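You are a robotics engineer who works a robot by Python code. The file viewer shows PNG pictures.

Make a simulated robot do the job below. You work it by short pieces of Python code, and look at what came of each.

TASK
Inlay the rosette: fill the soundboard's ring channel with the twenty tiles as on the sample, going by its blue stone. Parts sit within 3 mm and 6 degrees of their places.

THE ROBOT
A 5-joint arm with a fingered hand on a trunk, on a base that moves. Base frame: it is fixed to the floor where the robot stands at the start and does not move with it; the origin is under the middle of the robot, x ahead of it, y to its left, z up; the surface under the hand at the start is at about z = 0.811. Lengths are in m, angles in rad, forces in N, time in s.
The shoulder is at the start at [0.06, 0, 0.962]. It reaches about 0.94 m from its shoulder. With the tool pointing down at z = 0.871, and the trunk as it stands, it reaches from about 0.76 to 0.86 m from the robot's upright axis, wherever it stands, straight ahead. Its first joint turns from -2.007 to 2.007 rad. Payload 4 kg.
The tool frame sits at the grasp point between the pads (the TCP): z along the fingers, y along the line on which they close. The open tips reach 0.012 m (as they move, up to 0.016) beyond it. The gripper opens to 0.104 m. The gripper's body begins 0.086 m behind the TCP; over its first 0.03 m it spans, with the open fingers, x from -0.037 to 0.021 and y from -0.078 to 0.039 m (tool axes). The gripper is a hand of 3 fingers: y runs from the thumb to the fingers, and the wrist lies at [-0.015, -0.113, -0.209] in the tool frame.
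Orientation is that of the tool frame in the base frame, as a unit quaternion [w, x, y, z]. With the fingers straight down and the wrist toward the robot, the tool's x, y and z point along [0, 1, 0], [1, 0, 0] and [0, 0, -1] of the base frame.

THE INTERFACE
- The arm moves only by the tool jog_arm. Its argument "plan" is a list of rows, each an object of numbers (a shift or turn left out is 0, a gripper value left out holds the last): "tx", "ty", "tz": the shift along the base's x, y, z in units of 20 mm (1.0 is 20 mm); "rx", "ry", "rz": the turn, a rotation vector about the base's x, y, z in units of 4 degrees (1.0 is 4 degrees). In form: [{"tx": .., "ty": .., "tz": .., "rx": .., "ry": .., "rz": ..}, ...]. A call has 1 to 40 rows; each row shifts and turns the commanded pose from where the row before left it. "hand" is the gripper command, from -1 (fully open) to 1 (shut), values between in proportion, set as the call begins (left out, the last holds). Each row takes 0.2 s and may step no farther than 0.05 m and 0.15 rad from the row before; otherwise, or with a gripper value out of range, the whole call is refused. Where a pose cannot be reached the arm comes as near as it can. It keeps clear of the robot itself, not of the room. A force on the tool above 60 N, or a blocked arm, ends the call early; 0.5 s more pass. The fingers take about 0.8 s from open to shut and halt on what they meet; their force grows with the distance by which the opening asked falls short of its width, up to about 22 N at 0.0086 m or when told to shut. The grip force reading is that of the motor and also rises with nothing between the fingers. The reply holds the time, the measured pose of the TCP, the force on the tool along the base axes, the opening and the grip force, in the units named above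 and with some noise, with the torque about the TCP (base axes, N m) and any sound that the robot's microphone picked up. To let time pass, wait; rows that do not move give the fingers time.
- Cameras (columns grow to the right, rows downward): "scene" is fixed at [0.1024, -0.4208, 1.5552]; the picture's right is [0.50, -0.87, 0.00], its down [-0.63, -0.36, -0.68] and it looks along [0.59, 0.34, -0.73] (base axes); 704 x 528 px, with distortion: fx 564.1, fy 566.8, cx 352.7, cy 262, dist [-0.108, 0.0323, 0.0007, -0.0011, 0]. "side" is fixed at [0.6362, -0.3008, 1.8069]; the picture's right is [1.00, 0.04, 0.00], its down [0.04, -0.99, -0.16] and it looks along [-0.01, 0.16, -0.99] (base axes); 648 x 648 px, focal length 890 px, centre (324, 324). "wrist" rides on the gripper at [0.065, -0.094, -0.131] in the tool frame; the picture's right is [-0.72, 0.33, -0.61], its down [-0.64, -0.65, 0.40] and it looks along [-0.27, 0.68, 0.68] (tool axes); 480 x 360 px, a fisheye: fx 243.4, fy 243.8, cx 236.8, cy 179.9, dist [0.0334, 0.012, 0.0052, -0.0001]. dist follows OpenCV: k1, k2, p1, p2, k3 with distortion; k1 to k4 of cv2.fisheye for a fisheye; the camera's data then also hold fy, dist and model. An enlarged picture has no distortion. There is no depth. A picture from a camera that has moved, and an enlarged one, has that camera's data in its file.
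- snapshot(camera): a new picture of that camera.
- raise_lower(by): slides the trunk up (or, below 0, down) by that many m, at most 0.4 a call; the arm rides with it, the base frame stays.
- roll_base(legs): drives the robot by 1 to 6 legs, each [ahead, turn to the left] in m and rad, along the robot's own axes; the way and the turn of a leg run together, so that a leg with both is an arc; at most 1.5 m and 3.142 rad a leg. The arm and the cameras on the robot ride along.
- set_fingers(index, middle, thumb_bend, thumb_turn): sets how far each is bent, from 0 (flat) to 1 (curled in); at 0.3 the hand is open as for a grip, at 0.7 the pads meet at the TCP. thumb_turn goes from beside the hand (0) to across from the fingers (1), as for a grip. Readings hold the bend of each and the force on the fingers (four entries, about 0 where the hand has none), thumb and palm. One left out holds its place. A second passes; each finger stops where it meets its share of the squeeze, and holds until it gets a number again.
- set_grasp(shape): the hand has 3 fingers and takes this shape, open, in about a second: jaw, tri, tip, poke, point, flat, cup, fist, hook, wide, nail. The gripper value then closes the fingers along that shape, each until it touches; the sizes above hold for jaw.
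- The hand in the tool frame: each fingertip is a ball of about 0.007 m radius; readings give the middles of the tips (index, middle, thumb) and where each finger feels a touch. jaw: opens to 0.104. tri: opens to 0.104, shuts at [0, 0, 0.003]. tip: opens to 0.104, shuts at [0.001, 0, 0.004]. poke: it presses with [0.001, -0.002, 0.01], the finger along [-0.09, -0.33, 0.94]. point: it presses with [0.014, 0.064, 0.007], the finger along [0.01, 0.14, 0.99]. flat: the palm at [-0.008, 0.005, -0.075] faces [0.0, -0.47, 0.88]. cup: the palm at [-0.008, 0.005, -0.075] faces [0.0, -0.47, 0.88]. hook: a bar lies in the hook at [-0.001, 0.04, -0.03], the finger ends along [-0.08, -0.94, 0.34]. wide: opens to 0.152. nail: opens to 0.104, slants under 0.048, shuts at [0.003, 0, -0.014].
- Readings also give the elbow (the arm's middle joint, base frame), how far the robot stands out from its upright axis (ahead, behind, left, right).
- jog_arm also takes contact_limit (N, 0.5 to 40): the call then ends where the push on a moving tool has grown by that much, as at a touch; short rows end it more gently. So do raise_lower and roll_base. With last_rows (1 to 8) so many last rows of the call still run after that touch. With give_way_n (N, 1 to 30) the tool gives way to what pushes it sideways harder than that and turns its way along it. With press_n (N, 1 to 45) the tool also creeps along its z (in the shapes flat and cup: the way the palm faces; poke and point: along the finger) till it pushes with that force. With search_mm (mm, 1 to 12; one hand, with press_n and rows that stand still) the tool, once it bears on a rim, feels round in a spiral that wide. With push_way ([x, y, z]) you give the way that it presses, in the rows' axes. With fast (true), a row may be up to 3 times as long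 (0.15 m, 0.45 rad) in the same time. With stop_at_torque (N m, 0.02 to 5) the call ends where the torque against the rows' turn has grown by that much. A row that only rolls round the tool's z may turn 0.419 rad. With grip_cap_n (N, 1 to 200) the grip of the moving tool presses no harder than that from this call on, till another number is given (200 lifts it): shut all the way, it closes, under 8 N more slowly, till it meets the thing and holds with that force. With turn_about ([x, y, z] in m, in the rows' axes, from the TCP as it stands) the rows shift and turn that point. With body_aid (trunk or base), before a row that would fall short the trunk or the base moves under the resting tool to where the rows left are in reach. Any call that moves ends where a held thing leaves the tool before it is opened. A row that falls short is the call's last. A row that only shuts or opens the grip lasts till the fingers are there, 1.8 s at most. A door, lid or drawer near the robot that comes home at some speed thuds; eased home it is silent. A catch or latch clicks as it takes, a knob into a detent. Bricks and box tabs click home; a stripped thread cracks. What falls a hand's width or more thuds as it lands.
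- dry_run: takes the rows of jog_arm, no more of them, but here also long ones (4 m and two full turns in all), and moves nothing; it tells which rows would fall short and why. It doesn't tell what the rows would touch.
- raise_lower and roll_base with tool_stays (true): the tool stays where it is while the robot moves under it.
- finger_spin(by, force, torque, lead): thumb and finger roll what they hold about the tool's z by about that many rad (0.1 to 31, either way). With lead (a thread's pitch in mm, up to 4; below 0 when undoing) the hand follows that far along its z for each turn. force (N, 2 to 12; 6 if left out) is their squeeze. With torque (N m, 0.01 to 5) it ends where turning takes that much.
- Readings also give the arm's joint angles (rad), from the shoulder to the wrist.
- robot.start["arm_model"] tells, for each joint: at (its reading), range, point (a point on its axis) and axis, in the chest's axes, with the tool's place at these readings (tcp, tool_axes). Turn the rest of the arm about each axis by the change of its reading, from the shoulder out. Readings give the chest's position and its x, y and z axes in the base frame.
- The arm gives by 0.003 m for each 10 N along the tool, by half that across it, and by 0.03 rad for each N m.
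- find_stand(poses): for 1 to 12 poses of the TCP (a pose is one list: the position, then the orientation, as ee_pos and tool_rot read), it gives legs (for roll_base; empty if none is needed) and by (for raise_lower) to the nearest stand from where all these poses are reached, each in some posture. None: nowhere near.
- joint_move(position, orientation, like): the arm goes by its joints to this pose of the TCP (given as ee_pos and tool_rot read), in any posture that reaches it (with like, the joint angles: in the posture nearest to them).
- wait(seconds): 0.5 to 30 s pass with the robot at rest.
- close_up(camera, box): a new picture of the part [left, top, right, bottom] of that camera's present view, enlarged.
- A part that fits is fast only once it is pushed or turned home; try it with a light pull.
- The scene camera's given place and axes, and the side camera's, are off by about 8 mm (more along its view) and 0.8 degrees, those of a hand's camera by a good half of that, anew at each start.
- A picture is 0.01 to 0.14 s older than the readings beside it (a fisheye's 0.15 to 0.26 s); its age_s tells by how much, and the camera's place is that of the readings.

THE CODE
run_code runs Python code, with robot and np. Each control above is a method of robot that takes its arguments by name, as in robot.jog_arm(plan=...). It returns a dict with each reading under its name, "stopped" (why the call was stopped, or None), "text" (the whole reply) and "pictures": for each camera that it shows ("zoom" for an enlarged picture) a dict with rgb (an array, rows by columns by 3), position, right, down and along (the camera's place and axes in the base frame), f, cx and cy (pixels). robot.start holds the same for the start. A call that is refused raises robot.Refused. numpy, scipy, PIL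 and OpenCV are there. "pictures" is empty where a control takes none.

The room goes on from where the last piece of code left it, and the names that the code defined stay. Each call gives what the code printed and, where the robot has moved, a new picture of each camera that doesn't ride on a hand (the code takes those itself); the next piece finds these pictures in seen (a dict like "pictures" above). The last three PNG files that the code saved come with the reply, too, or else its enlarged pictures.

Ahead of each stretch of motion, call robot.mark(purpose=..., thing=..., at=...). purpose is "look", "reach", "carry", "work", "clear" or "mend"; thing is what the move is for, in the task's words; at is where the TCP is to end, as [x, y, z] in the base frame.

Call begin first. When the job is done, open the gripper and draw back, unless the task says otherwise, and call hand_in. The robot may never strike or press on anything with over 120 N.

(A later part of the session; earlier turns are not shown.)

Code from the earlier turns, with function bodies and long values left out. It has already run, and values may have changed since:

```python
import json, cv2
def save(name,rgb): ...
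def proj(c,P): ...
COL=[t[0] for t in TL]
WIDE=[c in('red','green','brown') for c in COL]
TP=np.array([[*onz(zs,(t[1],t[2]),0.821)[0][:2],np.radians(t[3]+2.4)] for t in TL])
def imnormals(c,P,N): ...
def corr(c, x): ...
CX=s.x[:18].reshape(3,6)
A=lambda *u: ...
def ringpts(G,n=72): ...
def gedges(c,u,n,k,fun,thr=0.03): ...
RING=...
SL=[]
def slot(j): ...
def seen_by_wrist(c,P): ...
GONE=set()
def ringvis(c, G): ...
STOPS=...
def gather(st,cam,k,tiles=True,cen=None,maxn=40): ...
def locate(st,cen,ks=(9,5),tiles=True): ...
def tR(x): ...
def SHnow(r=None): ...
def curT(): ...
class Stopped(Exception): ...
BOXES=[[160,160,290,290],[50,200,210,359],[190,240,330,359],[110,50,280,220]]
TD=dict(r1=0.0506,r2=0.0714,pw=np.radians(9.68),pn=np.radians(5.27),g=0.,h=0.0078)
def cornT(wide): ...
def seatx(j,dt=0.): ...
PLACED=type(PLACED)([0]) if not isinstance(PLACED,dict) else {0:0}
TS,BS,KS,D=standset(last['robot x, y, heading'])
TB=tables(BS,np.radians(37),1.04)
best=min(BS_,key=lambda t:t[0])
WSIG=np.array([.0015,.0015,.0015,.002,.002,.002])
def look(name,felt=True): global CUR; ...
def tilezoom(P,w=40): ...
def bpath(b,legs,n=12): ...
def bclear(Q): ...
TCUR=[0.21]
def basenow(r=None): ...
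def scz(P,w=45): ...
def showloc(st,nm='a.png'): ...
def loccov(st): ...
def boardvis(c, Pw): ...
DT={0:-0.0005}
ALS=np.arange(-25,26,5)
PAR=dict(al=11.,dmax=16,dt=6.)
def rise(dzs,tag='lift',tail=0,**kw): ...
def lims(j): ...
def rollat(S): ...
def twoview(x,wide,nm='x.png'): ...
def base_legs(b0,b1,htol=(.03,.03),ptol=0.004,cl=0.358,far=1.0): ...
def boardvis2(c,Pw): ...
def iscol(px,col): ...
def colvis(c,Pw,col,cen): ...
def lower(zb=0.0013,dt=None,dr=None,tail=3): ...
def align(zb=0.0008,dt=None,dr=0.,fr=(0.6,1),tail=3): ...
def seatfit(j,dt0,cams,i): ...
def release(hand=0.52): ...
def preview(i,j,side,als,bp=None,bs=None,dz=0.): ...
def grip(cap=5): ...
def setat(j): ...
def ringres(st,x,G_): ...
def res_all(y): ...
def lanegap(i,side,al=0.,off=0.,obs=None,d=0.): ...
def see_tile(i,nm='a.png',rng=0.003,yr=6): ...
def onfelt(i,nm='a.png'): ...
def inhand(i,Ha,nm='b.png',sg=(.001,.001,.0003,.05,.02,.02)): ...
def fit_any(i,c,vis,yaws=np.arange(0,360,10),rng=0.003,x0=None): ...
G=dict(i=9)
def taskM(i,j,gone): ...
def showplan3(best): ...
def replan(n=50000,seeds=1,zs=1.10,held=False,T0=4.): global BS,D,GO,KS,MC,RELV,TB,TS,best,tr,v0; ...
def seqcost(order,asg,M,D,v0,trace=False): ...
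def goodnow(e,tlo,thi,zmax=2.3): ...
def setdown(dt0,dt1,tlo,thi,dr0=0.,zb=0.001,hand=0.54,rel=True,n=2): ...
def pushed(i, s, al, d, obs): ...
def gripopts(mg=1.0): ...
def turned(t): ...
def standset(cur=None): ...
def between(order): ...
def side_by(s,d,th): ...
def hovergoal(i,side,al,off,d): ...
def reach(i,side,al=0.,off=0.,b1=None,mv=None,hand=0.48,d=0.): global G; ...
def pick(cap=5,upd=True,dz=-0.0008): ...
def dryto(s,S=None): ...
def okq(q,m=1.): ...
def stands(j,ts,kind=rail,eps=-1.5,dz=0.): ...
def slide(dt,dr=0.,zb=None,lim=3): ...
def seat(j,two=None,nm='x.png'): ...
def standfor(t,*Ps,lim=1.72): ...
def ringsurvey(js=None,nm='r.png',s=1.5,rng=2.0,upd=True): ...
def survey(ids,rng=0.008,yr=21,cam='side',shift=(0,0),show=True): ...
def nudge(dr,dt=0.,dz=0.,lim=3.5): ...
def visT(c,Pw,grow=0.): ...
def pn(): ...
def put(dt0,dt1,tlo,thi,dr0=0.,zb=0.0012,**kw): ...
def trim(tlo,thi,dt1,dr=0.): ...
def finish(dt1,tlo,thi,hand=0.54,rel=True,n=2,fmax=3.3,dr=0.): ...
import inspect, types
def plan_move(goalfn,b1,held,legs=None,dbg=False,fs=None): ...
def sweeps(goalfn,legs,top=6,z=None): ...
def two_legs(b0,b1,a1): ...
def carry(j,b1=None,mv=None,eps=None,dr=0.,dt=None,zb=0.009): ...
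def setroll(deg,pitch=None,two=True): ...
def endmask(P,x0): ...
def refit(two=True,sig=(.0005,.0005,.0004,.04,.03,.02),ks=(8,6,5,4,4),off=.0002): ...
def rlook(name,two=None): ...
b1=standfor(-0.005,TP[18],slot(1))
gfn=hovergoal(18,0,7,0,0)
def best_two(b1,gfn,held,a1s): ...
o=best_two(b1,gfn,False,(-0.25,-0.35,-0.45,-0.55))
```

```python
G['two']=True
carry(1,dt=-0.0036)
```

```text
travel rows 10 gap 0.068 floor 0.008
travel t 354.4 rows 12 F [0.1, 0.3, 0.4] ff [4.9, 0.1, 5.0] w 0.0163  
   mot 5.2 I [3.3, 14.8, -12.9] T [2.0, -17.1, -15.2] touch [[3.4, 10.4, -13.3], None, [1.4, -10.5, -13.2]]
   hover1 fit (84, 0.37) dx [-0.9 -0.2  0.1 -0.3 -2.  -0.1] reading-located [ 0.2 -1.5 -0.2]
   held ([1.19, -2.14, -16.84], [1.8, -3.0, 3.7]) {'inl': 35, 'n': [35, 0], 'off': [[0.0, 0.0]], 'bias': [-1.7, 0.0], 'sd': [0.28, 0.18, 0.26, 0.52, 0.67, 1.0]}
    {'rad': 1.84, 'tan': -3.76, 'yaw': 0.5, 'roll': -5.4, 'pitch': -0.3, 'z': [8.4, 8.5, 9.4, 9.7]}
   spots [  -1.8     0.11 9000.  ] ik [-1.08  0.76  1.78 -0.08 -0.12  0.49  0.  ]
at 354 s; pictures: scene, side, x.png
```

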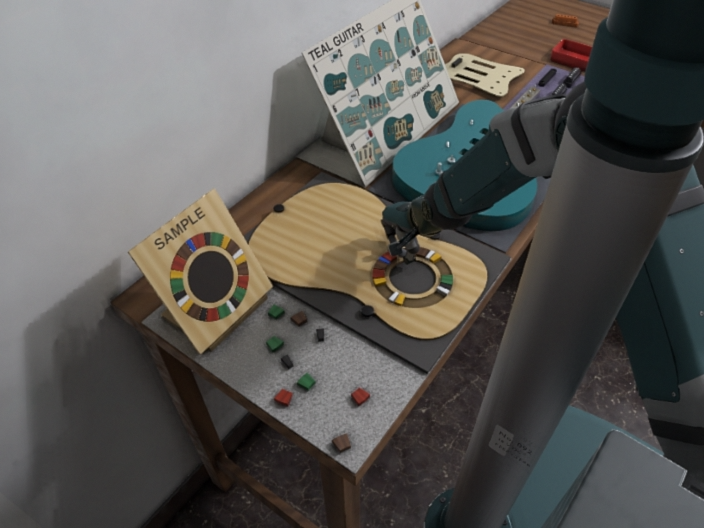

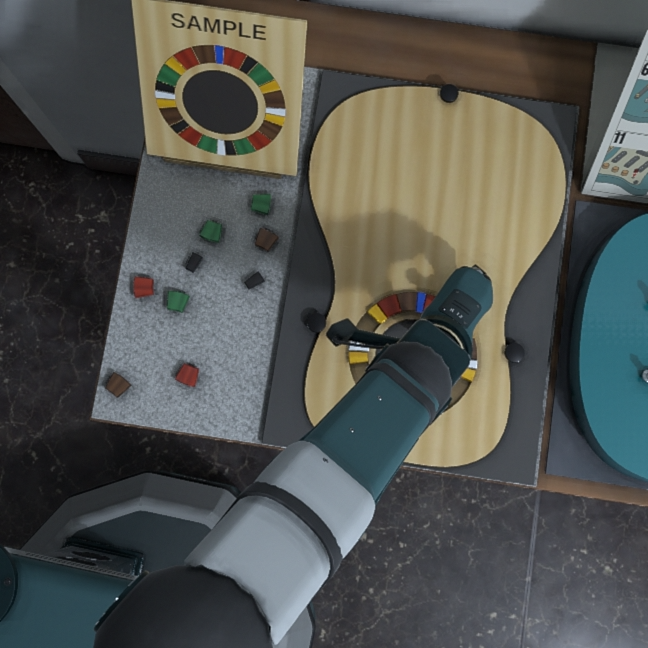

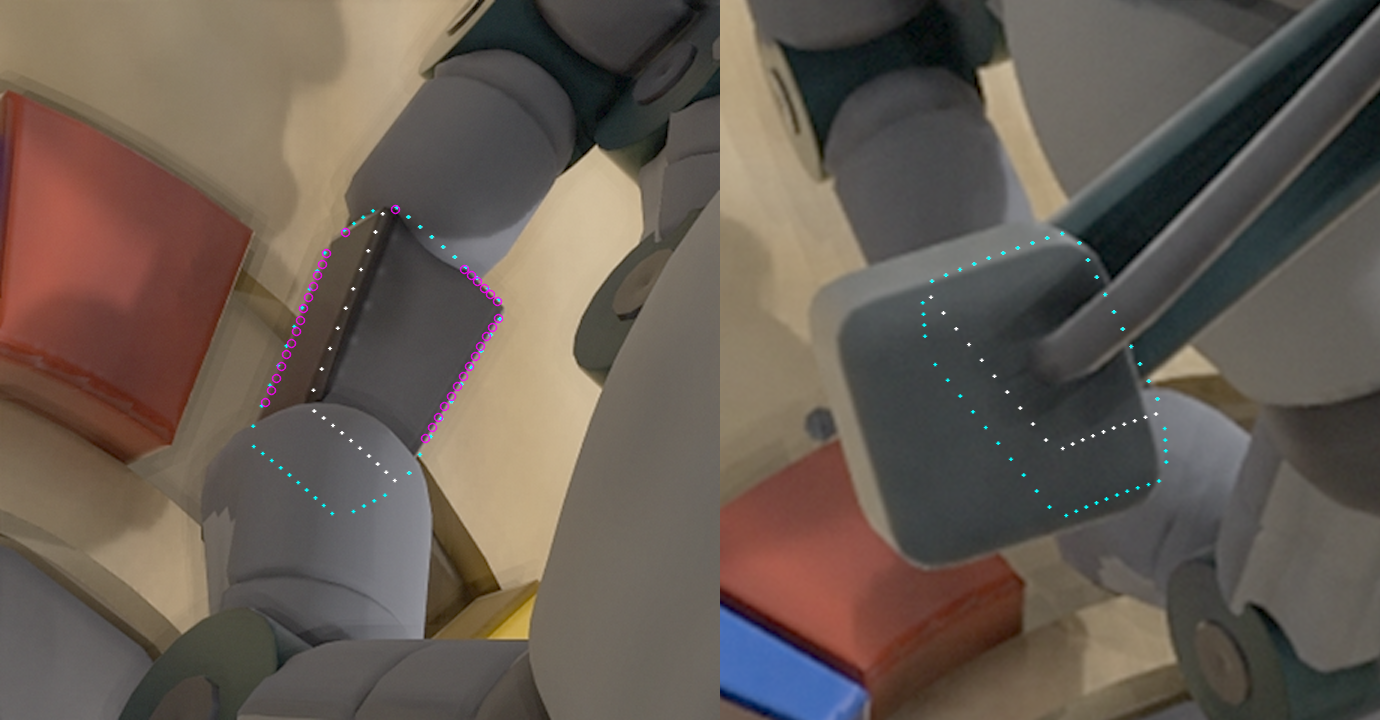

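```python
G['two']=False
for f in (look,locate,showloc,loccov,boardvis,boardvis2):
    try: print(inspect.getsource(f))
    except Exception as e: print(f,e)
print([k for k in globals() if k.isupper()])
```

```text
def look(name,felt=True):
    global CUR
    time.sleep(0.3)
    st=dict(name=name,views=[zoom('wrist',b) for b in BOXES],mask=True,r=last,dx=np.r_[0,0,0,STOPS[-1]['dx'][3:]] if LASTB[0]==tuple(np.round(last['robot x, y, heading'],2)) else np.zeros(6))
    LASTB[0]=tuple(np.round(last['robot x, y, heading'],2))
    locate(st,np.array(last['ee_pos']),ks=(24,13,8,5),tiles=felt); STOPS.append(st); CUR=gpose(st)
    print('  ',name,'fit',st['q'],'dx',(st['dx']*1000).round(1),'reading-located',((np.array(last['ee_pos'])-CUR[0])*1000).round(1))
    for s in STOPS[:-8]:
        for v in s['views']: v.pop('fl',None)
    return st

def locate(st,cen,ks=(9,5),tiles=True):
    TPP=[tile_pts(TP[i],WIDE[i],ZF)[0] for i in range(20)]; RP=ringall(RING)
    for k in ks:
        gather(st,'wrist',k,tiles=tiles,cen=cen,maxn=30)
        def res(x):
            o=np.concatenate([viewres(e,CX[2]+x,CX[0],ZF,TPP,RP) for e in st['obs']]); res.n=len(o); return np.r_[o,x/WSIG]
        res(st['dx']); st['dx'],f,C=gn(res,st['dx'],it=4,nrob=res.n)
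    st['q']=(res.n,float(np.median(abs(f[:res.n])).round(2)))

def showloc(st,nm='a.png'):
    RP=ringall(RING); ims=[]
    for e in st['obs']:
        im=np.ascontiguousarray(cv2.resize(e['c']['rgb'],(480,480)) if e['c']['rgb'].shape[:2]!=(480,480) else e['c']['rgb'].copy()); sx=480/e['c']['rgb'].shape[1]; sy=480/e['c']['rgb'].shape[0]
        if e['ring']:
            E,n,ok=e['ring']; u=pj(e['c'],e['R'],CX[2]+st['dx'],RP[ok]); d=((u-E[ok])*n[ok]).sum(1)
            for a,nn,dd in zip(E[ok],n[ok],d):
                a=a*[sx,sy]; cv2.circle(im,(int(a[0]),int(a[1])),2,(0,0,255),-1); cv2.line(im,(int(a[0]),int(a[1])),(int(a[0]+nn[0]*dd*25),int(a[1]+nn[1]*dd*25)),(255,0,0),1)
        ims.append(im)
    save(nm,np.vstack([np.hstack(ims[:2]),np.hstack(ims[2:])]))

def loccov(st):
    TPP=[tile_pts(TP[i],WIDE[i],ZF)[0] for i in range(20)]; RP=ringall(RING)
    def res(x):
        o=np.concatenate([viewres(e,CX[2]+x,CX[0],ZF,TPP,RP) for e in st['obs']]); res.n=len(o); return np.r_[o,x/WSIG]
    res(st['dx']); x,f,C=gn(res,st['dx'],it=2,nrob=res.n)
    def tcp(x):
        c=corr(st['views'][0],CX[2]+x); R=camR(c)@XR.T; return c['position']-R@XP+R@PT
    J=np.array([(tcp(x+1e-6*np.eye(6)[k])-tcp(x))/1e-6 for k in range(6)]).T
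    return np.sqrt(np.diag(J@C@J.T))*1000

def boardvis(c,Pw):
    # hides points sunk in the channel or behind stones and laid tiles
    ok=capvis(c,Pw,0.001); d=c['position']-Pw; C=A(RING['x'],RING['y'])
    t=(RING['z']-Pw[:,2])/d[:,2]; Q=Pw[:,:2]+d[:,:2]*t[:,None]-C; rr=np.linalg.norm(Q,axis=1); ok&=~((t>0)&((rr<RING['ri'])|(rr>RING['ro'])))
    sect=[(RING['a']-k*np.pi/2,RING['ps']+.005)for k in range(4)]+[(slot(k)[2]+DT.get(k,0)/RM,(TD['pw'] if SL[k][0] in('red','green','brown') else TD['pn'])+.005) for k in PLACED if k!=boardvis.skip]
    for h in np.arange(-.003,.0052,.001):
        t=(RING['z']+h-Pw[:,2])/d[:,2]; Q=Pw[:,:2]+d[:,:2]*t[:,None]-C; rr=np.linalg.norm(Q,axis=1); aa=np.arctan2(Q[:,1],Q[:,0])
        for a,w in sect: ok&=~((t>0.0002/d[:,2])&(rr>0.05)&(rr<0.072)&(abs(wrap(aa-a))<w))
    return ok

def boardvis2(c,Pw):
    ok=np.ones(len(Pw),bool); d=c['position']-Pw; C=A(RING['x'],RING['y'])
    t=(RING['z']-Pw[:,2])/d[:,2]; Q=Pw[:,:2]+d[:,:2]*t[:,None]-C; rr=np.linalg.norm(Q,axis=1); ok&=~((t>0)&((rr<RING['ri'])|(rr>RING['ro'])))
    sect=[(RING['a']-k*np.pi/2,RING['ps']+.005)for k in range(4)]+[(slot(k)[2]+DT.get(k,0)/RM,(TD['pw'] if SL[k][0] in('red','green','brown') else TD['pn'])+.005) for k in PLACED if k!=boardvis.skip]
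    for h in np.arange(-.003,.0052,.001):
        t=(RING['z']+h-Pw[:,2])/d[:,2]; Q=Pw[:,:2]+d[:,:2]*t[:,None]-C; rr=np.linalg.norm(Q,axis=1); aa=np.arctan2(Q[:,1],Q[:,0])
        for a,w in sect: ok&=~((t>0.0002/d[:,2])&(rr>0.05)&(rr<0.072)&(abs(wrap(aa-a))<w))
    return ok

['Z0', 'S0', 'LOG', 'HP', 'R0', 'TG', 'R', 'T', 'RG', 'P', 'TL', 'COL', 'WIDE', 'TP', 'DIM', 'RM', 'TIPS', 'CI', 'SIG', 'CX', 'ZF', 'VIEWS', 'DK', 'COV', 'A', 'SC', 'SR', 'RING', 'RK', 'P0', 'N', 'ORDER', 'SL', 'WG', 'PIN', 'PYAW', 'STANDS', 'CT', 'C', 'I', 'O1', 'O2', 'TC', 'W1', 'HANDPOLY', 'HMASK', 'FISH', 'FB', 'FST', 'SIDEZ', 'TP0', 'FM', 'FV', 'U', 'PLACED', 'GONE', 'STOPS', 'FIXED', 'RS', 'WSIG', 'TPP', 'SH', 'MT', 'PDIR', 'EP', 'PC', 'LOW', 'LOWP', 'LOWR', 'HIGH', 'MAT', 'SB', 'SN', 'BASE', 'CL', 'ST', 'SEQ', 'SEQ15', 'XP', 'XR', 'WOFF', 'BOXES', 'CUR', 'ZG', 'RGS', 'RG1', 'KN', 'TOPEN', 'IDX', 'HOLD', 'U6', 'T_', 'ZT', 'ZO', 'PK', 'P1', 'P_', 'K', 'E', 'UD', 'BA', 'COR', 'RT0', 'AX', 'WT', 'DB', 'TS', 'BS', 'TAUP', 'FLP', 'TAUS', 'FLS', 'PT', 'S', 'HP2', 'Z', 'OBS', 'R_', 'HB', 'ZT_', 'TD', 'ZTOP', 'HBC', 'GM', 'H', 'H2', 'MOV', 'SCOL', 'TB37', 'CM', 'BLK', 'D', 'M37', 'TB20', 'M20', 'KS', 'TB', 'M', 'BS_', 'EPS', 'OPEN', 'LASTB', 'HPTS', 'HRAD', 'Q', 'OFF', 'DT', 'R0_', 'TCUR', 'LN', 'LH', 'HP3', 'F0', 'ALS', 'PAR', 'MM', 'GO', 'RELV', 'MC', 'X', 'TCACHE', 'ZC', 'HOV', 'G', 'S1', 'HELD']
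at 354 s; pictures: none, as the robot has not moved
```

```python
showloc(STOPS[-1]); print(loccov(STOPS[-1]))
print(WSIG, BOXES)
```

```text
[0.0329 0.0478 0.0837]
[0.0015 0.0015 0.0015 0.002  0.002  0.002 ] [[160, 160, 290, 290], [50, 200, 210, 359], [190, 240, 330, 359], [110, 50, 280, 220]]
at 354 s; pictures: a.png
```

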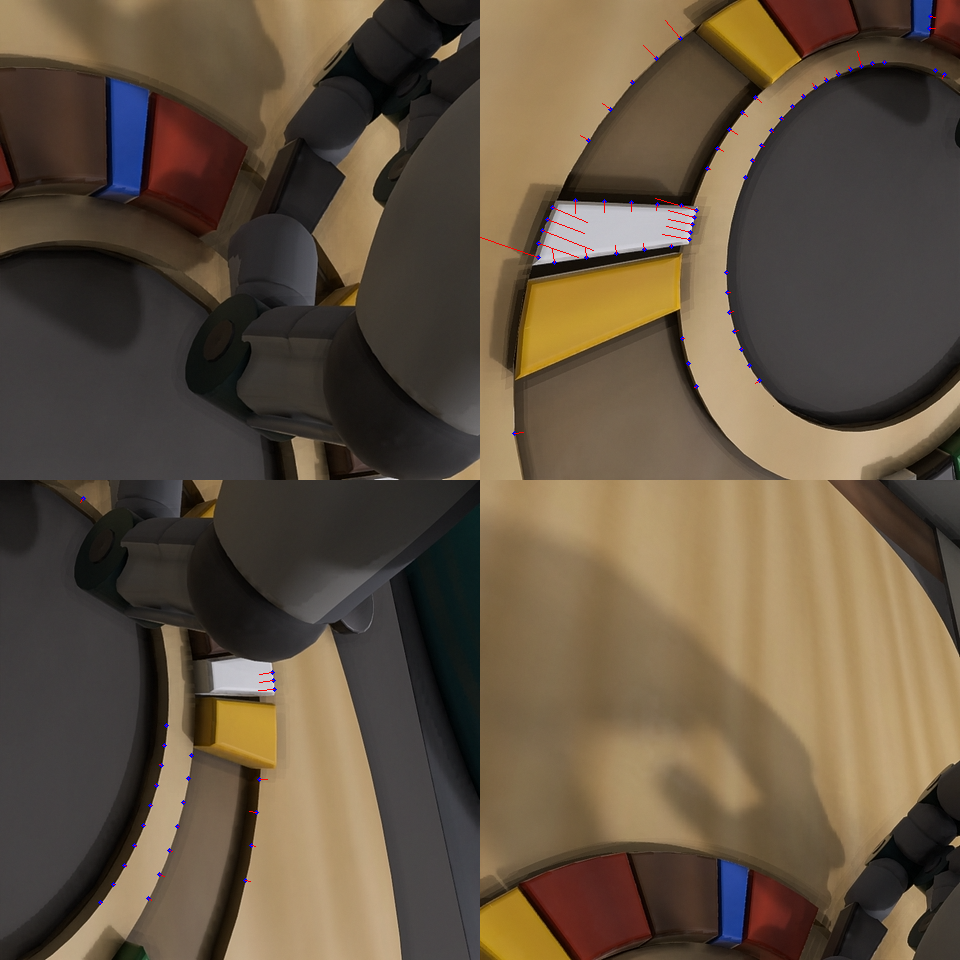

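```python
st=STOPS[-1]
for v in st['views']:
    c=corr(v,CX[2]+st['dx']); P,N=ringpts(RING); u,n=imnormals(c,P,N); d,ok=gedges(c,u,n,5,lambda p:p[...,:2].mean(-1)); rv=ringvis(c,RING); sw=seen_by_wrist(c,P)
    inim=(u>8).all(1)&(u<np.array(c['rgb'].shape[1::-1])-8).all(1); m=len(P)//3
    print([(int(inim[k*m:(k+1)*m].sum()),int((inim&rv)[k*m:(k+1)*m].sum()),int((inim&rv&sw)[k*m:(k+1)*m].sum()),int((ok&rv&sw)[k*m:(k+1)*m].sum())) for k in range(3)], d[2*m:][(ok&rv&sw)[2*m:]].round(1))
```

```text
[(15, 5, 0, 0), (16, 5, 0, 0), (17, 17, 7, 5)] [0.2 0.2 0.4 0.4 0.5]
[(9, 6, 6, 6), (28, 13, 8, 8), (32, 32, 23, 23)] [-0.   0.1 -0.6 -0.1 -0.2 -0.2 -0.2 -0.1  0.   0.1  0.1  0.1  0.1  0.   0.   0.1  0.1  0.2  0.  -0.  -0.2  0.2 -0. ]
[(12, 6, 4, 4), (19, 11, 7, 7), (24, 24, 12, 11)] [-0.  -0.  -0.1 -0.1 -0.  -0.   0.1  0.1  0.   0.   0.2]
[(13, 2, 0, 0), (4, 0, 0, 0), (0, 0, 0, 0)] []
at 354 s; pictures: none, as the robot has not moved
```

```python
exec(inspect.getsource(gather).replace('ok.sum()>15','ok.sum()>3'))
lower(zb=0.0012,dt=-0.0035,dr=0.0001)
```

```text
step [-1.28 -1.16 -7.19] [-0.29 -0.34]
lower t 355.8 rows 6 F [0.4, 0.0, -0.2] ff [4.9, 0.0, 5.1] w 0.0163  
   mot 5.3 I [3.3, 14.8, -12.9] T [2.0, -17.1, -15.2] touch [[3.4, 9.7, -13.3], None, [0.5, -12.1, -14.2]]
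   low1 fit (110, 0.3) dx [ 0.3 -0.5  3.6 -0.1 -3.4  0. ] reading-located [ 0.6 -1.1 -0.6]
   held ([1.28, -2.22, -16.78], [1.7, -3.1, 3.8]) {'inl': 32, 'n': [35], 'off': [], 'bias': [-0.9], 'sd': [0.28, 0.17, 0.26, 0.52, 0.68, 1.0]}
    {'rad': -0.31, 'tan': -4.21, 'yaw': 0.8, 'roll': -5.5, 'pitch': 0.0, 'z': [1.0, 1.2, 2.1, 2.3]}
at 356 s; pictures: scene, side, x.png
```

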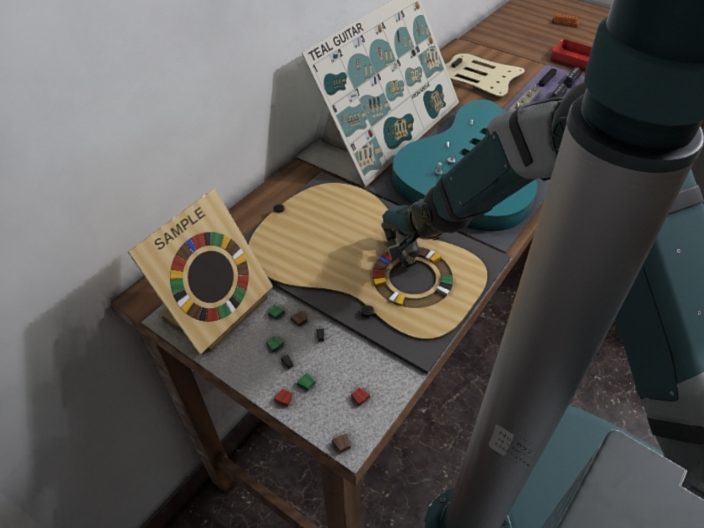

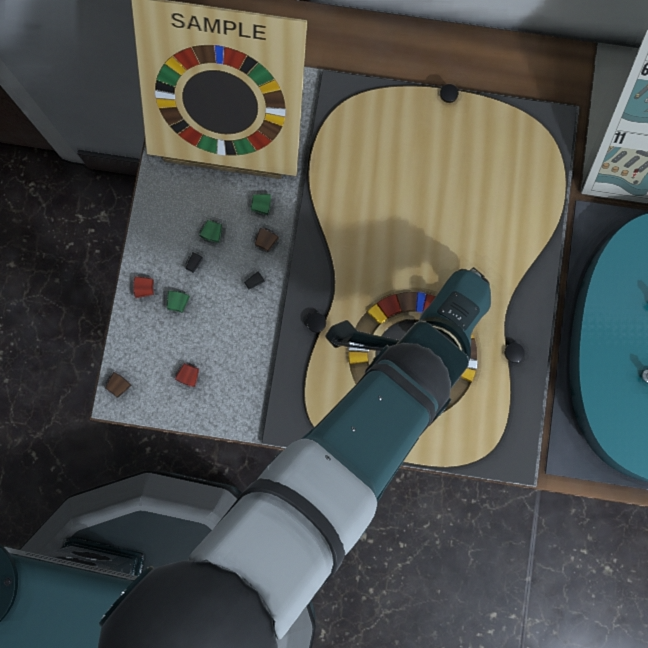

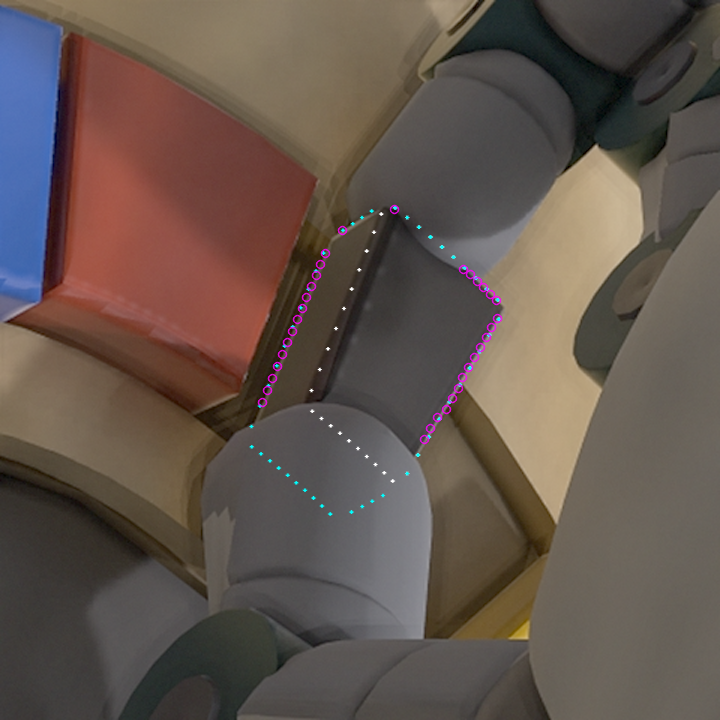

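```python
finish(0.5,-0.5,1.2)
```

```text
slide t 357.2 rows 6 F [0.5, 0.3, 0.8] ff [5.7, 0.1, 5.1] w 0.0163  
   mot 5.6 I [3.3, 14.8, -12.9] T [2.0, -17.1, -15.2] touch [[3.2, 10.6, -12.2], None, [1.3, -11.0, -14.1]]
   mean force [0.51, -0.35, 0.57]
   sl1 fit (101, 0.31) dx [ 0.8 -0.8  2.3  0.4 -2.2 -0.4] reading-located [-0.6 -1.4  0.4]
   held ([1.3, -2.37, -16.74], [1.5, -3.5, 3.8]) {'inl': 18, 'n': [20], 'off': [], 'bias': [-0.1], 'sd': [0.34, 0.2, 0.26, 0.61, 0.71, 1.03]}
    {'rad': -0.04, 'tan': 0.59, 'yaw': -0.3, 'roll': -8.1, 'pitch': -0.5, 'z': [0.7, 0.8, 2.1, 2.6]}
open t 358.4 rows 3 F [-0.5, -0.2, 0.3] ff [0.2, 0.0, 0.0] w 0.0234  
   mot 0.0 I [2.4, 18.7, -13.9] T [1.2, -20.2, -14.7] touch -
   open1 fit (103, 0.3) dx [ 0.8 -0.5  2.5  0.3 -2.3 -0.4] reading-located [-0.7 -1.5  0.4]
   seated? {'rad': -0.45, 'tan': -0.26, 'yaw': -0.2, 'roll': -0.6, 'pitch': 3.3, 'z': [-2.8, -1.6, -1.5, -2.7]} {'inl': 27, 'n': [27], 'off': [], 'bias': [0.0], 'sd': [1.43, 0.88, 1.33, 2.54, 2.55, 4.94]}
at 358 s; pictures: scene, side, w.png, x.png
```

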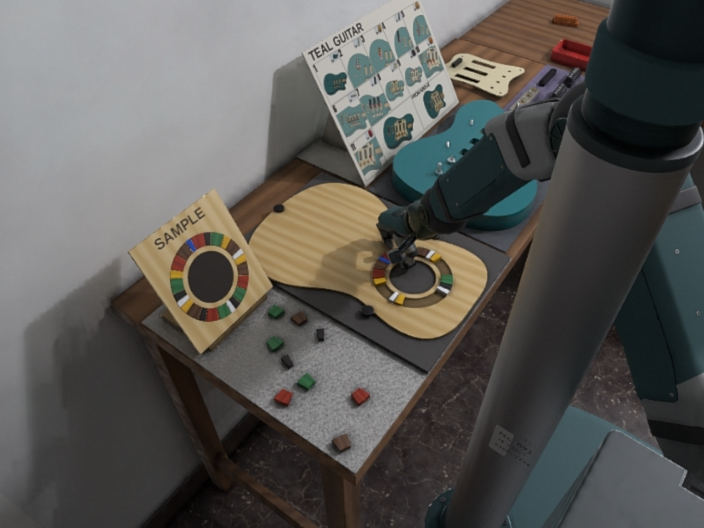

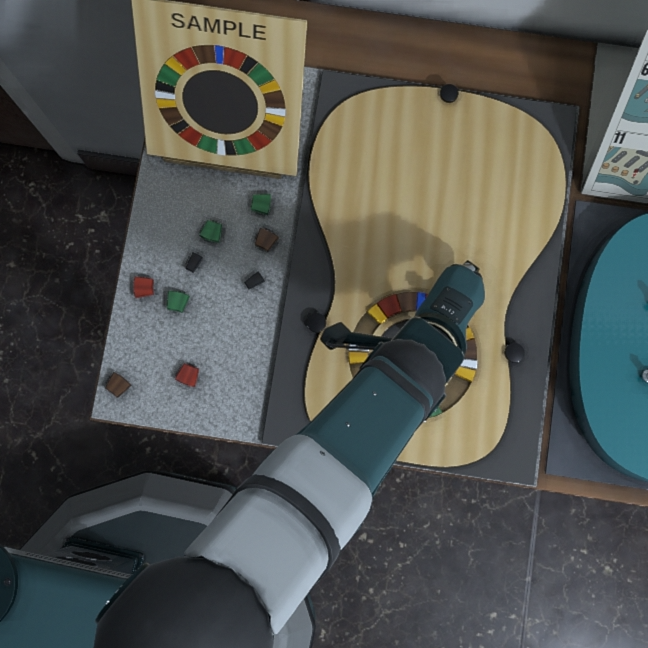

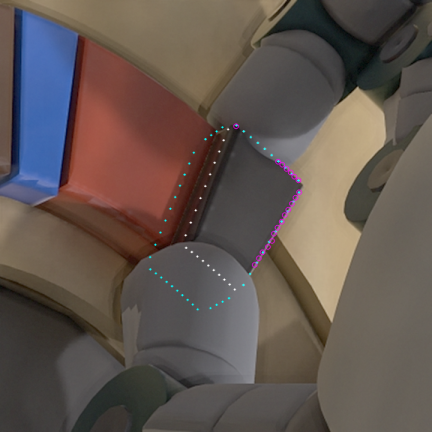

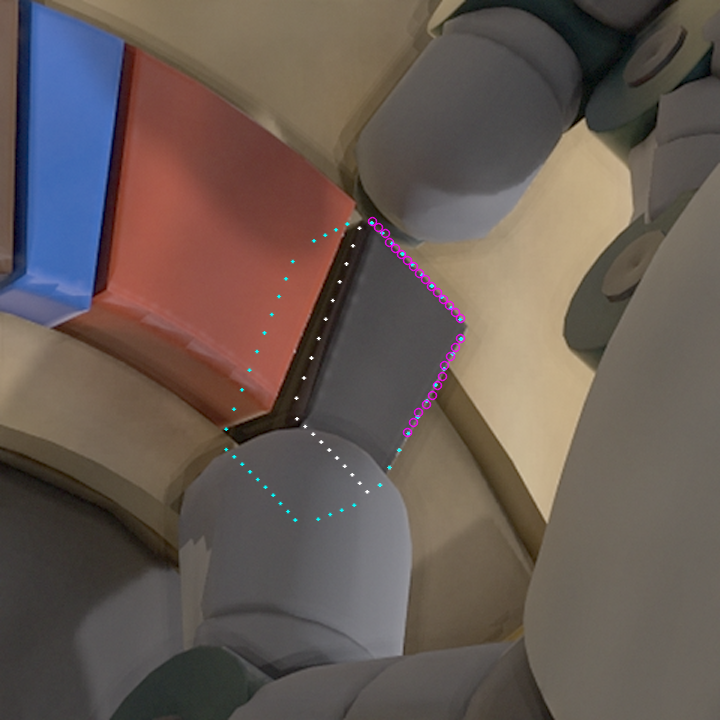

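```python
def zoomcheck(j,hyps,cam='wrist',s=2.2,gam=.45,nm='a.png'):
    i=PLACED[j]; c=tilezoom(seatx(j,DT[j])[:3],w=30) if cam=='wrist' else scz(seatx(j)[:3],w=20)
    im=cv2.resize((255*(c['rgb']/255.)**gam).astype(np.uint8),None,fx=s,fy=s,interpolation=cv2.INTER_CUBIC)
    for x,col in hyps:
        K_=x[:3]+cornT(WIDE[i])@tR(x).T; B_=x[:3]+(cornT(WIDE[i])-[0,0,TD['h']])@tR(x).T
        for P in np.vstack([K_,B_]): u=(proj(c,P)[0]+.5)*s-.5; cv2.circle(im,(int(u[0]),int(u[1])),4,col,1)
    a=slot(j)[2]+np.linspace(-.4,.4,40)
    for r_ in (RING['ri'],RING['ro']):
        for u in proj(c,np.c_[RING['x']+r_*np.cos(a),RING['y']+r_*np.sin(a),0*a+RING['z']]): u=(u+.5)*s-.5; cv2.circle(im,(int(u[0]),int(u[1])),1,(255,0,0),-1)
    save(nm,im)
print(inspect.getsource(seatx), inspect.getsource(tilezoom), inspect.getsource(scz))
x0=seatx(1,DT[1]); e=A(np.cos(x0[3]),np.sin(x0[3]),0); xa=x0.copy(); xa[:3]-=.00045*e
xb=xa.copy(); xb[5]=np.radians(7.5); xb[2]+=.00135; xb[:3]+=e*.0006
zoomcheck(1,[(xa,(0,255,0)),(xb,(255,0,255))])
```

```text
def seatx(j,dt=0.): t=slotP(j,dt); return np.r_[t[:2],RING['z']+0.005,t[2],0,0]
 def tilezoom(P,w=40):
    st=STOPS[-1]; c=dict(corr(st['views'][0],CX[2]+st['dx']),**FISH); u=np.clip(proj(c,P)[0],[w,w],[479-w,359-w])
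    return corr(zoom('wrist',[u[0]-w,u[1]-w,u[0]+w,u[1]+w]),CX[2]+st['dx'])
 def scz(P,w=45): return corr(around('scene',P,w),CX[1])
at 358 s; pictures: a.png
```

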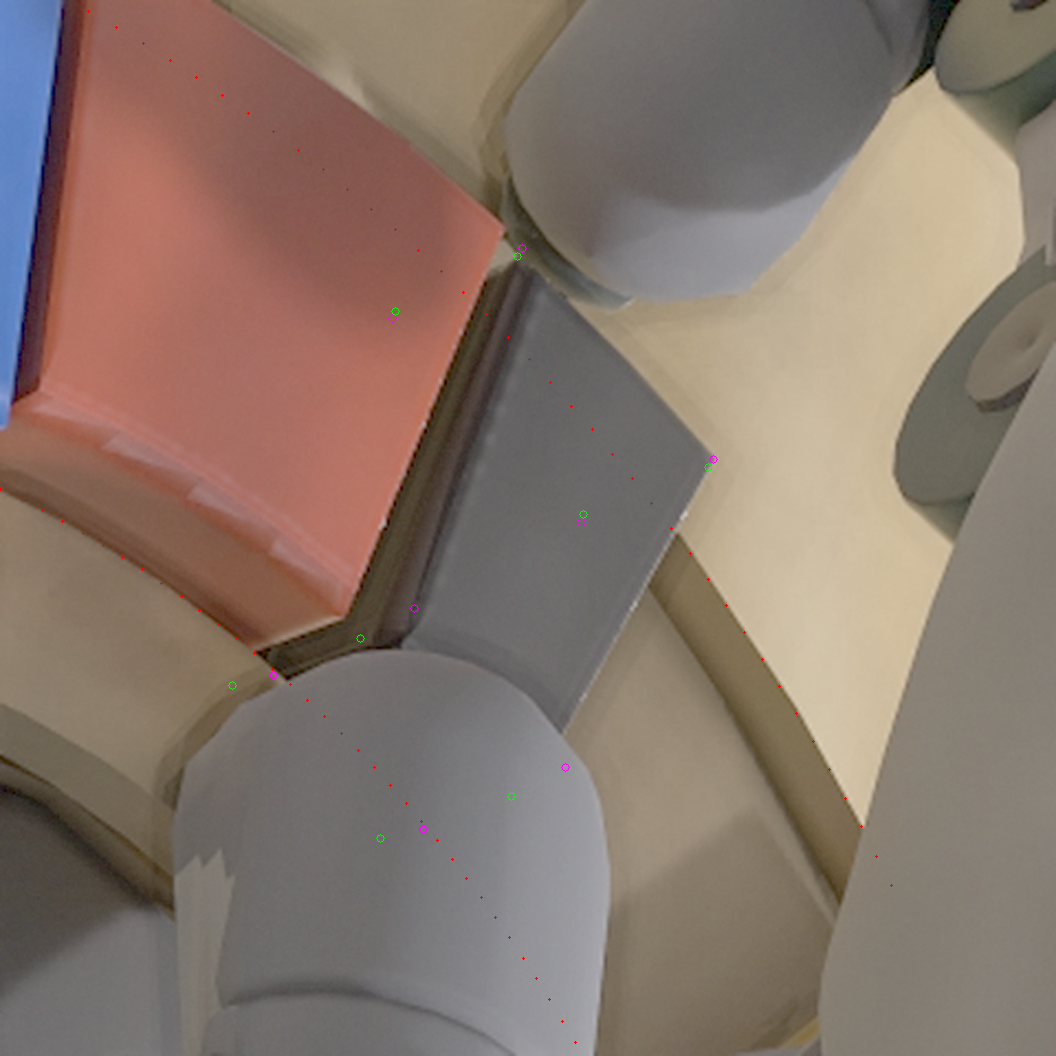

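```python
DT[0]=0.0003; DT[1]=-0.0004
p,R=curT(); robot.mark(purpose='clear',thing='black tile',at=(p+[0,0,.03]).round(3).tolist())
rise((0.005,0.010,0.010,0.005),'clear',tail=2); look('up1',felt=False); seat(1,two=True)
replan(n=60000,seeds=2)
```

```text
clear t 359.7 rows 6 F [-0.8, -0.5, 1.2] ff [0.0, 0.0, 0.1] w 0.0239  
   up1 fit (140, 0.3) dx [ 1.1 -1.6  2.1  0.2 -1.9 -0.3] reading-located [ 0.5 -0.7 -1. ]
   seated? {'rad': 0.68, 'tan': -1.7, 'yaw': 0.5, 'roll': -2.6, 'pitch': -1.1, 'z': [-3.9, -4.2, -3.8, -3.3]} {'inl': 25, 'n': [20, 5], 'off': [[-0.04, 0.0]], 'bias': [-0.3, -0.2], 'sd': [1.04, 0.44, 1.29, 0.87, 1.33, 2.31]}
[84.4, 84.4, 84.4]
cost 84.4 moves 7 dist 5.34
 tile 17 black  slot 15 s1 al   5 off  0.0 sw  20  t -0.01C tau   12F  -> t -0.75  tau    6  
 tile  4 green  slot  2 s0 al  10 off  0.0 sw   0  t -0.75  tau    3 z -> t -0.15  tau   -2  
 tile 11 brown  slot 13 s1 al   0 off  0.0 sw   0  t -0.15  tau   11F  -> t -0.15  tau   19  
 tile 19 black  slot 12 s0 al   5 off  0.0 sw   0  t -0.15  tau   13   -> t -0.06  tau   14F 
 tile  3 red    slot 11 s1 al   0 off  0.0 sw   0  t -0.06  tau   -3   -> t -0.06  tau   -3  
 tile  6 green  slot 16 s0 al   5 off  0.0 sw   0  t -0.06  tau   -8   -> t  0.84T tau  -13  
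 tile  5 green  slot 10 s1 al  15 off  0.0 sw   0  t  0.18  tau    4   -> t  0.18  tau   -4  
 tile  8 brown  slot  6 s0 al   5 off  0.0 sw   0  t  0.18  tau   15   -> t -0.75  tau   17  
 tile  1 red    slot  7 s1 al   0 off  0.0 sw   0  t -0.75  tau   -6   -> t  0.66T tau   -7
at 360 s; pictures: scene, side, x.png
```

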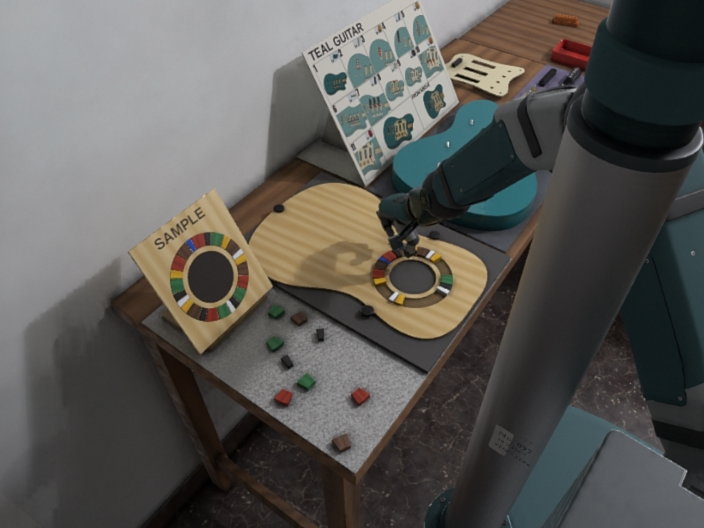

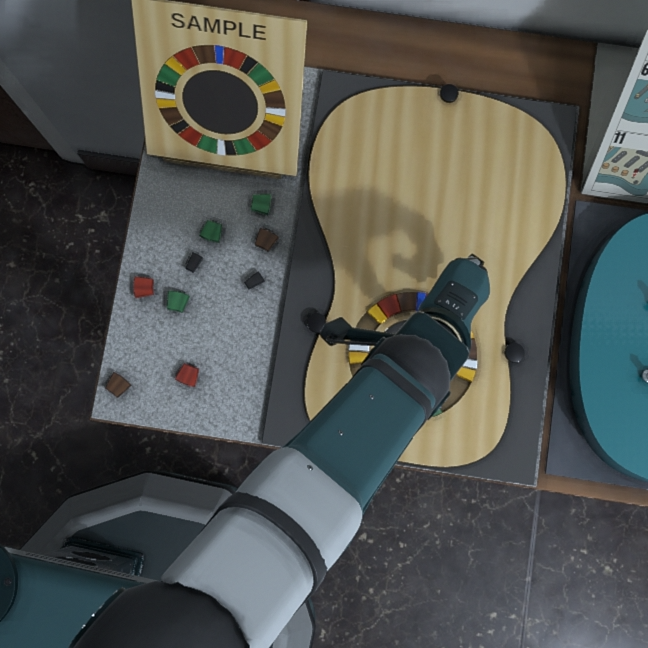

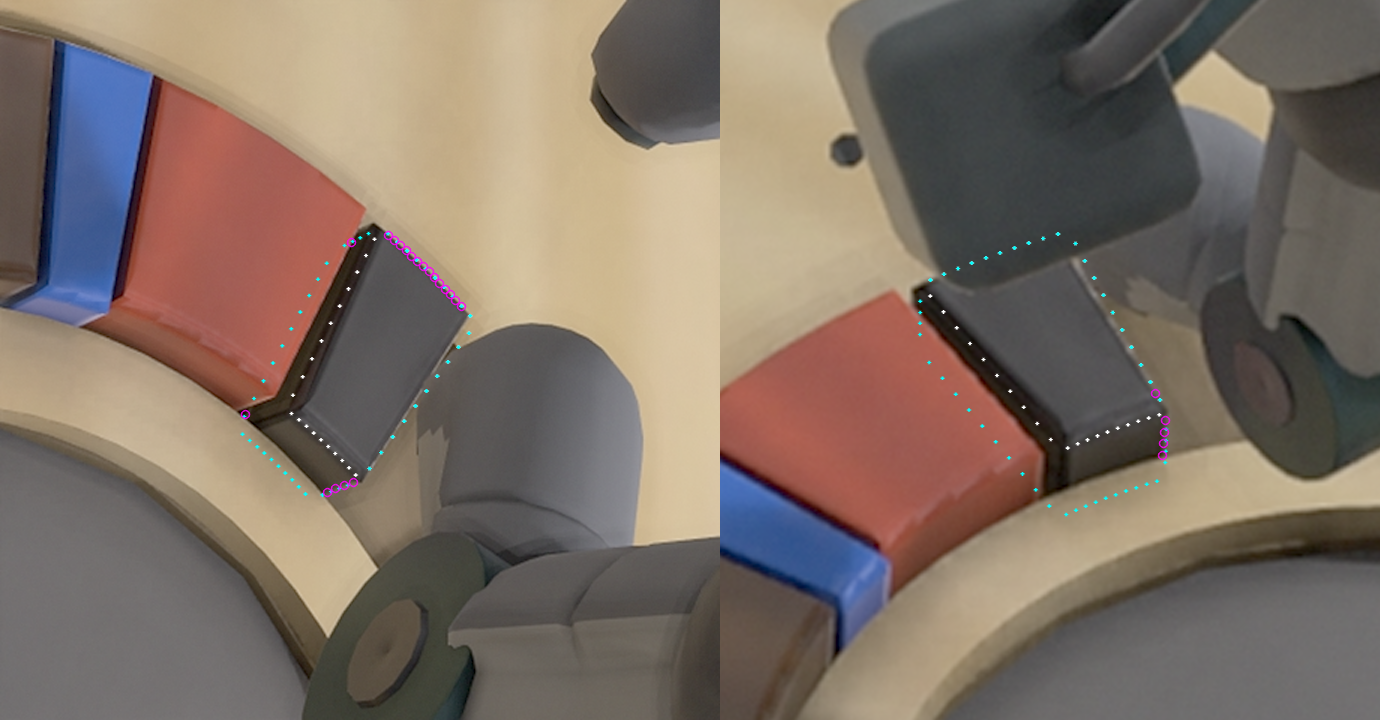

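```python
DT[1]=-0.001
FLc=[' ','F','z','Z']
ks=[k for k in range(len(TS)-1) if (KS[k]==0 and round(TS[k]*100)%9==6) or (KS[k]==1 and round(TS[k]*100)%12==0)]
print('           ',' '.join('%4.0f%s'%(TS[k]*100,' T'[KS[k]]) for k in ks))
for nm,T_,F_,ids in (('tile',TB[0],TB[1],[i for i in range(20) if i not in GONE]),('slot',TB[2],TB[3],[j for j in range(20) if j not in PLACED])):
    for i in ids:
        for s in (0,1):
            print('%s %2d %s s%d'%(nm,i,(COL[i] if nm=='tile' else SL[i][0])[:2],s),' '.join('   . ' if np.isnan(T_[i,s,5,k]) else '%4.0f%s'%(T_[i,s,5,k],FLc[F_[i,s,5,k]]) for k in ks))
for i in GO:
    print(i,[(s,int(ALS[a]),round(o[0]*1000,1),round(o[1]*1000),sorted(B)) for s,a,o,B in GO[i] if abs(ALS[a])<=5 ][:14])
```

```text
-75   -66   -57   -48   -39   -30   -21   -12    -3     6    15    24    33    42    12T   24T   36T   48T   60T   72T   84T   96T
tile  1 re s0    .     .     .     .     .     .     .     .     .     .     .     .     .     .     .     .     .     .     .     .     .     . 
tile  1 re s1   -6     3z    .     .     .     .     .     .     .     .     .     .     .     .     .     .     .     .     .     .     .     . 
tile  3 re s0    .     .     .     .     .     .   -18F    .     .    14F   26F    .     .     .    22F    .     .     .     .     .     .     . 
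tile  3 re s1    .     .     .     .     .     .   -18    -9    -1     8    18     .     .     .    14     .     .     .     .     .     .     . 
tile  4 gr s0   10z    .     .     .     .     .     .     .     .     .     .     .     .     .     .     .     .     .     .     .     .     . 
tile  4 gr s1   15F    .     .     .     .     .     .     .     .     .     .     .     .     .     .     .     .     .     .     .     .     . 
tile  5 gr s0    .     .     .     .     .     .     .     .     .     .     .     .     .     .     .     .     .     .     .     .     .     . 
tile  5 gr s1    .     .     .     .     .   -20z  -12    -6     1     7    14    22z    .     .    11    22     .     .     .     .     .     . 
tile  6 gr s0    .     .     .     .     .   -27z  -18   -10    -2     5    13z    .     .     .    10    22     .     .     .     .     .     . 
tile  6 gr s1    .     .     .     .     .     .   -17F   -8F    .     9F   19F    .     .     .    16F    .     .     .     .     .     .     . 
tile  8 br s0    .     .     .     .   -23z  -16    -9    -3     3     9    17    25     .     .    14    25     .     .     .     .     .     . 
tile  8 br s1    .     .     .     .     .     .     .     .     .     .     .     .     .     .     .     .     .     .     .     .     .     . 
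tile 11 br s0    .     .     .   -27z  -19    -9    -0     9    19z    .     .     .     .     .     .     .     .     .     .     .     .     . 
tile 11 br s1    .     .     .     .   -20Z   -7Z    .    15F    .     .     .     .     .     .     .     .     .     .     .     .     .     . 
tile 17 bl s0    .     .     .     .   -19z  -12z   -5     2     9    17    26     .     .     .    22     .     .     .     .     .     .     . 
tile 17 bl s1    .     .     .     .     .     .     .     .     .     .     .     .     .     .     .     .     .     .     .     .     .     . 
tile 19 bl s0    .   -22z    .    -7z   -1z    6    12    20     .     .     .     .     .     .     .     .     .     .     .     .     .     . 
tile 19 bl s1    .   -23Z    .     .     .     .     .     .     .     .     .     .     .     .     .     .     .     .     .     .     .     . 
slot  2 gr s0    .     .   -25   -19   -13    -8    -3     2     7    13    20     .     .     .    16     .     .     .     .     .     .     . 
slot  2 gr s1    .     .     .     .     .     .     .     .     .     .     .     .     .     .     .     .     .     .     .     .     .     . 
slot  6 br s0   18    25     .     .     .     .     .     .     .     .     .     .     .     .     .     .     .     .     .     .     .     . 
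slot  6 br s1    .     .     .     .     .     .     .     .     .     .     .     .     .     .     .     .     .     .     .   -21   -14    -9 
slot  7 re s0    .     .     .     .     .     .     .     .     .     .     .     .     .     .     .     .     .   -23F   -9F    .     .     . 
slot  7 re s1    .     .     .     .     .     .     .     .     .     .     .     .     .     .     .     .     .   -22   -11    -3     3     8 
slot 10 gr s0    .     .     .     .     .     .     .     .   -18F  -10F    .    10F   22F    .     .     9F   27F    .     .     .     .     . 
slot 10 gr s1    .     .     .     .     .     .     .   -25   -18   -11    -3     5    15    25z   -7     4    17z    .     .     .     .     . 
slot 11 re s0    .     .     .     .     .     .     .     .     .    10F   21F    .     .     .    15F    .     .     .     .     .     .     . 
slot 11 re s1    .     .     .     .   -27   -19   -13    -6    -1     6    14    24     .     .     9    22z    .     .     .     .     .     . 
slot 12 bl s0    .     .     .     .     .     .     .     .    18F    .     .     .     .     .     .     .     .     .     .     .     .     . 
slot 12 bl s1    .     .   -25z  -18   -11    -5     1     7    13    20     .     .     .     .    25     .     .     .     .     .     .     . 
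slot 13 br s0    .     .     .     .     .     .     .     .     .     .     .     .     .     .     .     .     .     .     .     .     .     . 
slot 13 br s1  -23   -16   -10z   -4     2     8    14    21     .     .     .     .     .     .     .     .     .     .     .     .     .     . 
slot 15 bl s0    .     .     .     .     .     .     .     .     .     .     .     .     .     .     .     .     .     .     .     .   -25     . 
slot 15 bl s1    7    13    20z    .     .     .     .     .     .     .     .     .     .     .     .     .     .     .     .     .     .     . 
slot 16 gr s0    .     .     .     .     .     .     .     .     .     .     .     .     .     .     .     .     .     .   -25   -17   -12     . 
slot 16 gr s1   22     .     .     .     .     .     .     .     .     .     .     .     .     .     .     .     .     .     .     .     .     . 
1 [(0, -5, 0, 0, [6]), (0, -5, 0, -8, []), (0, 0, 0, 0, [6]), (0, 0, -3.5, 0, []), (0, 5, 0, 0, [6]), (0, 5, -2.0, 0, []), (1, -5, 0, 0, [6]), (1, -5, 0, -8, []), (1, 0, 0, 0, [6]), (1, 0, -2.0, 0, []), (1, 5, 0, 0, [])]
3 [(0, -5, 0, 0, []), (0, 0, 0, 0, []), (0, 5, 0, 0, []), (1, -5, 0, 0, []), (1, 0, 0, 0, []), (1, 5, 0, 0, [])]
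4 [(0, -5, 0, 0, []), (0, 0, 0, 0, []), (0, 5, 0, 0, [])]
5 [(0, -5, 0, 0, [17]), (0, -5, 0, 12, []), (0, 0, 0, 0, [17]), (0, 0, 0, 12, []), (0, 5, 0, 0, [17]), (0, 5, 0, 8, []), (1, -5, 0, 0, [17]), (1, -5, 0, 16, []), (1, 0, 0, 0, [17]), (1, 0, 0, 12, []), (1, 5, 0, 0, [17]), (1, 5, 0, 8, [])]
6 [(0, -5, 0, 0, [17]), (0, -5, 0, 12, []), (0, 0, 0, 0, [17]), (0, 0, 0, 8, []), (0, 5, 0, 0, [17]), (0, 5, 2.0, 0, []), (1, -5, 0, 0, [17]), (1, -5, 0, 16, []), (1, 0, 0, 0, [17]), (1, 0, 0, 12, []), (1, 5, 0, 0, [17]), (1, 5, 0, 8, [])]
8 [(0, -5, 0, 0, [19]), (0, -5, 2.0, 0, []), (0, 0, 0, 0, [19]), (0, 0, 0, 8, [4]), (0, 5, 0, 0, [19]), (0, 5, 0, 12, [4]), (1, -5, 0, 0, []), (1, 0, 0, 0, []), (1, 5, 0, 0, [])]
11 [(0, -5, 0, 0, []), (0, 0, 0, 0, []), (0, 5, 0, 0, []), (1, -5, 0, 0, []), (1, 0, 0, 0, []), (1, 5, 0, 0, [])]
17 [(0, -5, 0, 0, [5, 6]), (0, -5, 0, 20, [1, 5]), (0, -5, 0, -20, [1, 6]), (0, -5, 0, 25, [1]), (0, 0, 0, 0, [5, 6]), (0, 0, 0, 20, [1, 6]), (0, 0, 0, 25, [1]), (0, 5, 0, 0, [5, 6]), (0, 5, 0, 16, [6]), (0, 5, 0, 25, [1]), (1, -5, 0, 0, [5]), (1, -5, 0, 25, []), (1, 0, 0, 0, [5, 6]), (1, 0, 0, 8, [5])]
19 [(0, -5, 0, 0, []), (0, 0, 0, 0, []), (0, 5, 0, 0, [])]
at 360 s; pictures: none, as the robot has not moved
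```

```python
PAR0=dict(PAR); best0=best
PAR.update(tpmax=9.5,tp=10.,dt=6.)
replan(n=60000,seeds=3)
```

```text
[87.7, 87.7, 87.7, 87.7]
cost 87.7 moves 9 dist 5.88
 tile 17 black  slot 15 s1 al  10 off  0.0 sw  25  t -0.01C tau    8F  -> t -0.75  tau    5  
 tile  4 green  slot  2 s0 al  10 off  0.0 sw   0  t -0.75  tau    3 z -> t -0.15  tau   -2  
 tile 11 brown  slot 13 s1 al   5 off  0.0 sw   0  t -0.15  tau    7F  -> t -0.27  tau    9  
 tile 19 black  slot 12 s0 al   0 off  0.0 sw   0  t -0.27  tau    8   -> t -0.06  tau   15F 
 tile  6 green  slot 16 s0 al   0 off  0.0 sw   0  t -0.06  tau   -5   -> t  0.84T tau  -12  
 tile  3 red    slot 11 s1 al   0 off  0.0 sw   0  t  0.00  tau    2   -> t  0.00  tau    1  
 tile  5 green  slot 10 s1 al   5 off  0.0 sw   0  t  0.00  tau   -1   -> t  0.15  tau   -4  
 tile  8 brown  slot  6 s0 al  10 off  0.0 sw   0  t  0.15  tau    8   -> t -0.75  tau   15  
 tile  1 red    slot  7 s1 al   0 off  0.0 sw   0  t -0.75  tau   -6   -> t  0.66T tau   -7
at 360 s; pictures: none, as the robot has not moved
```

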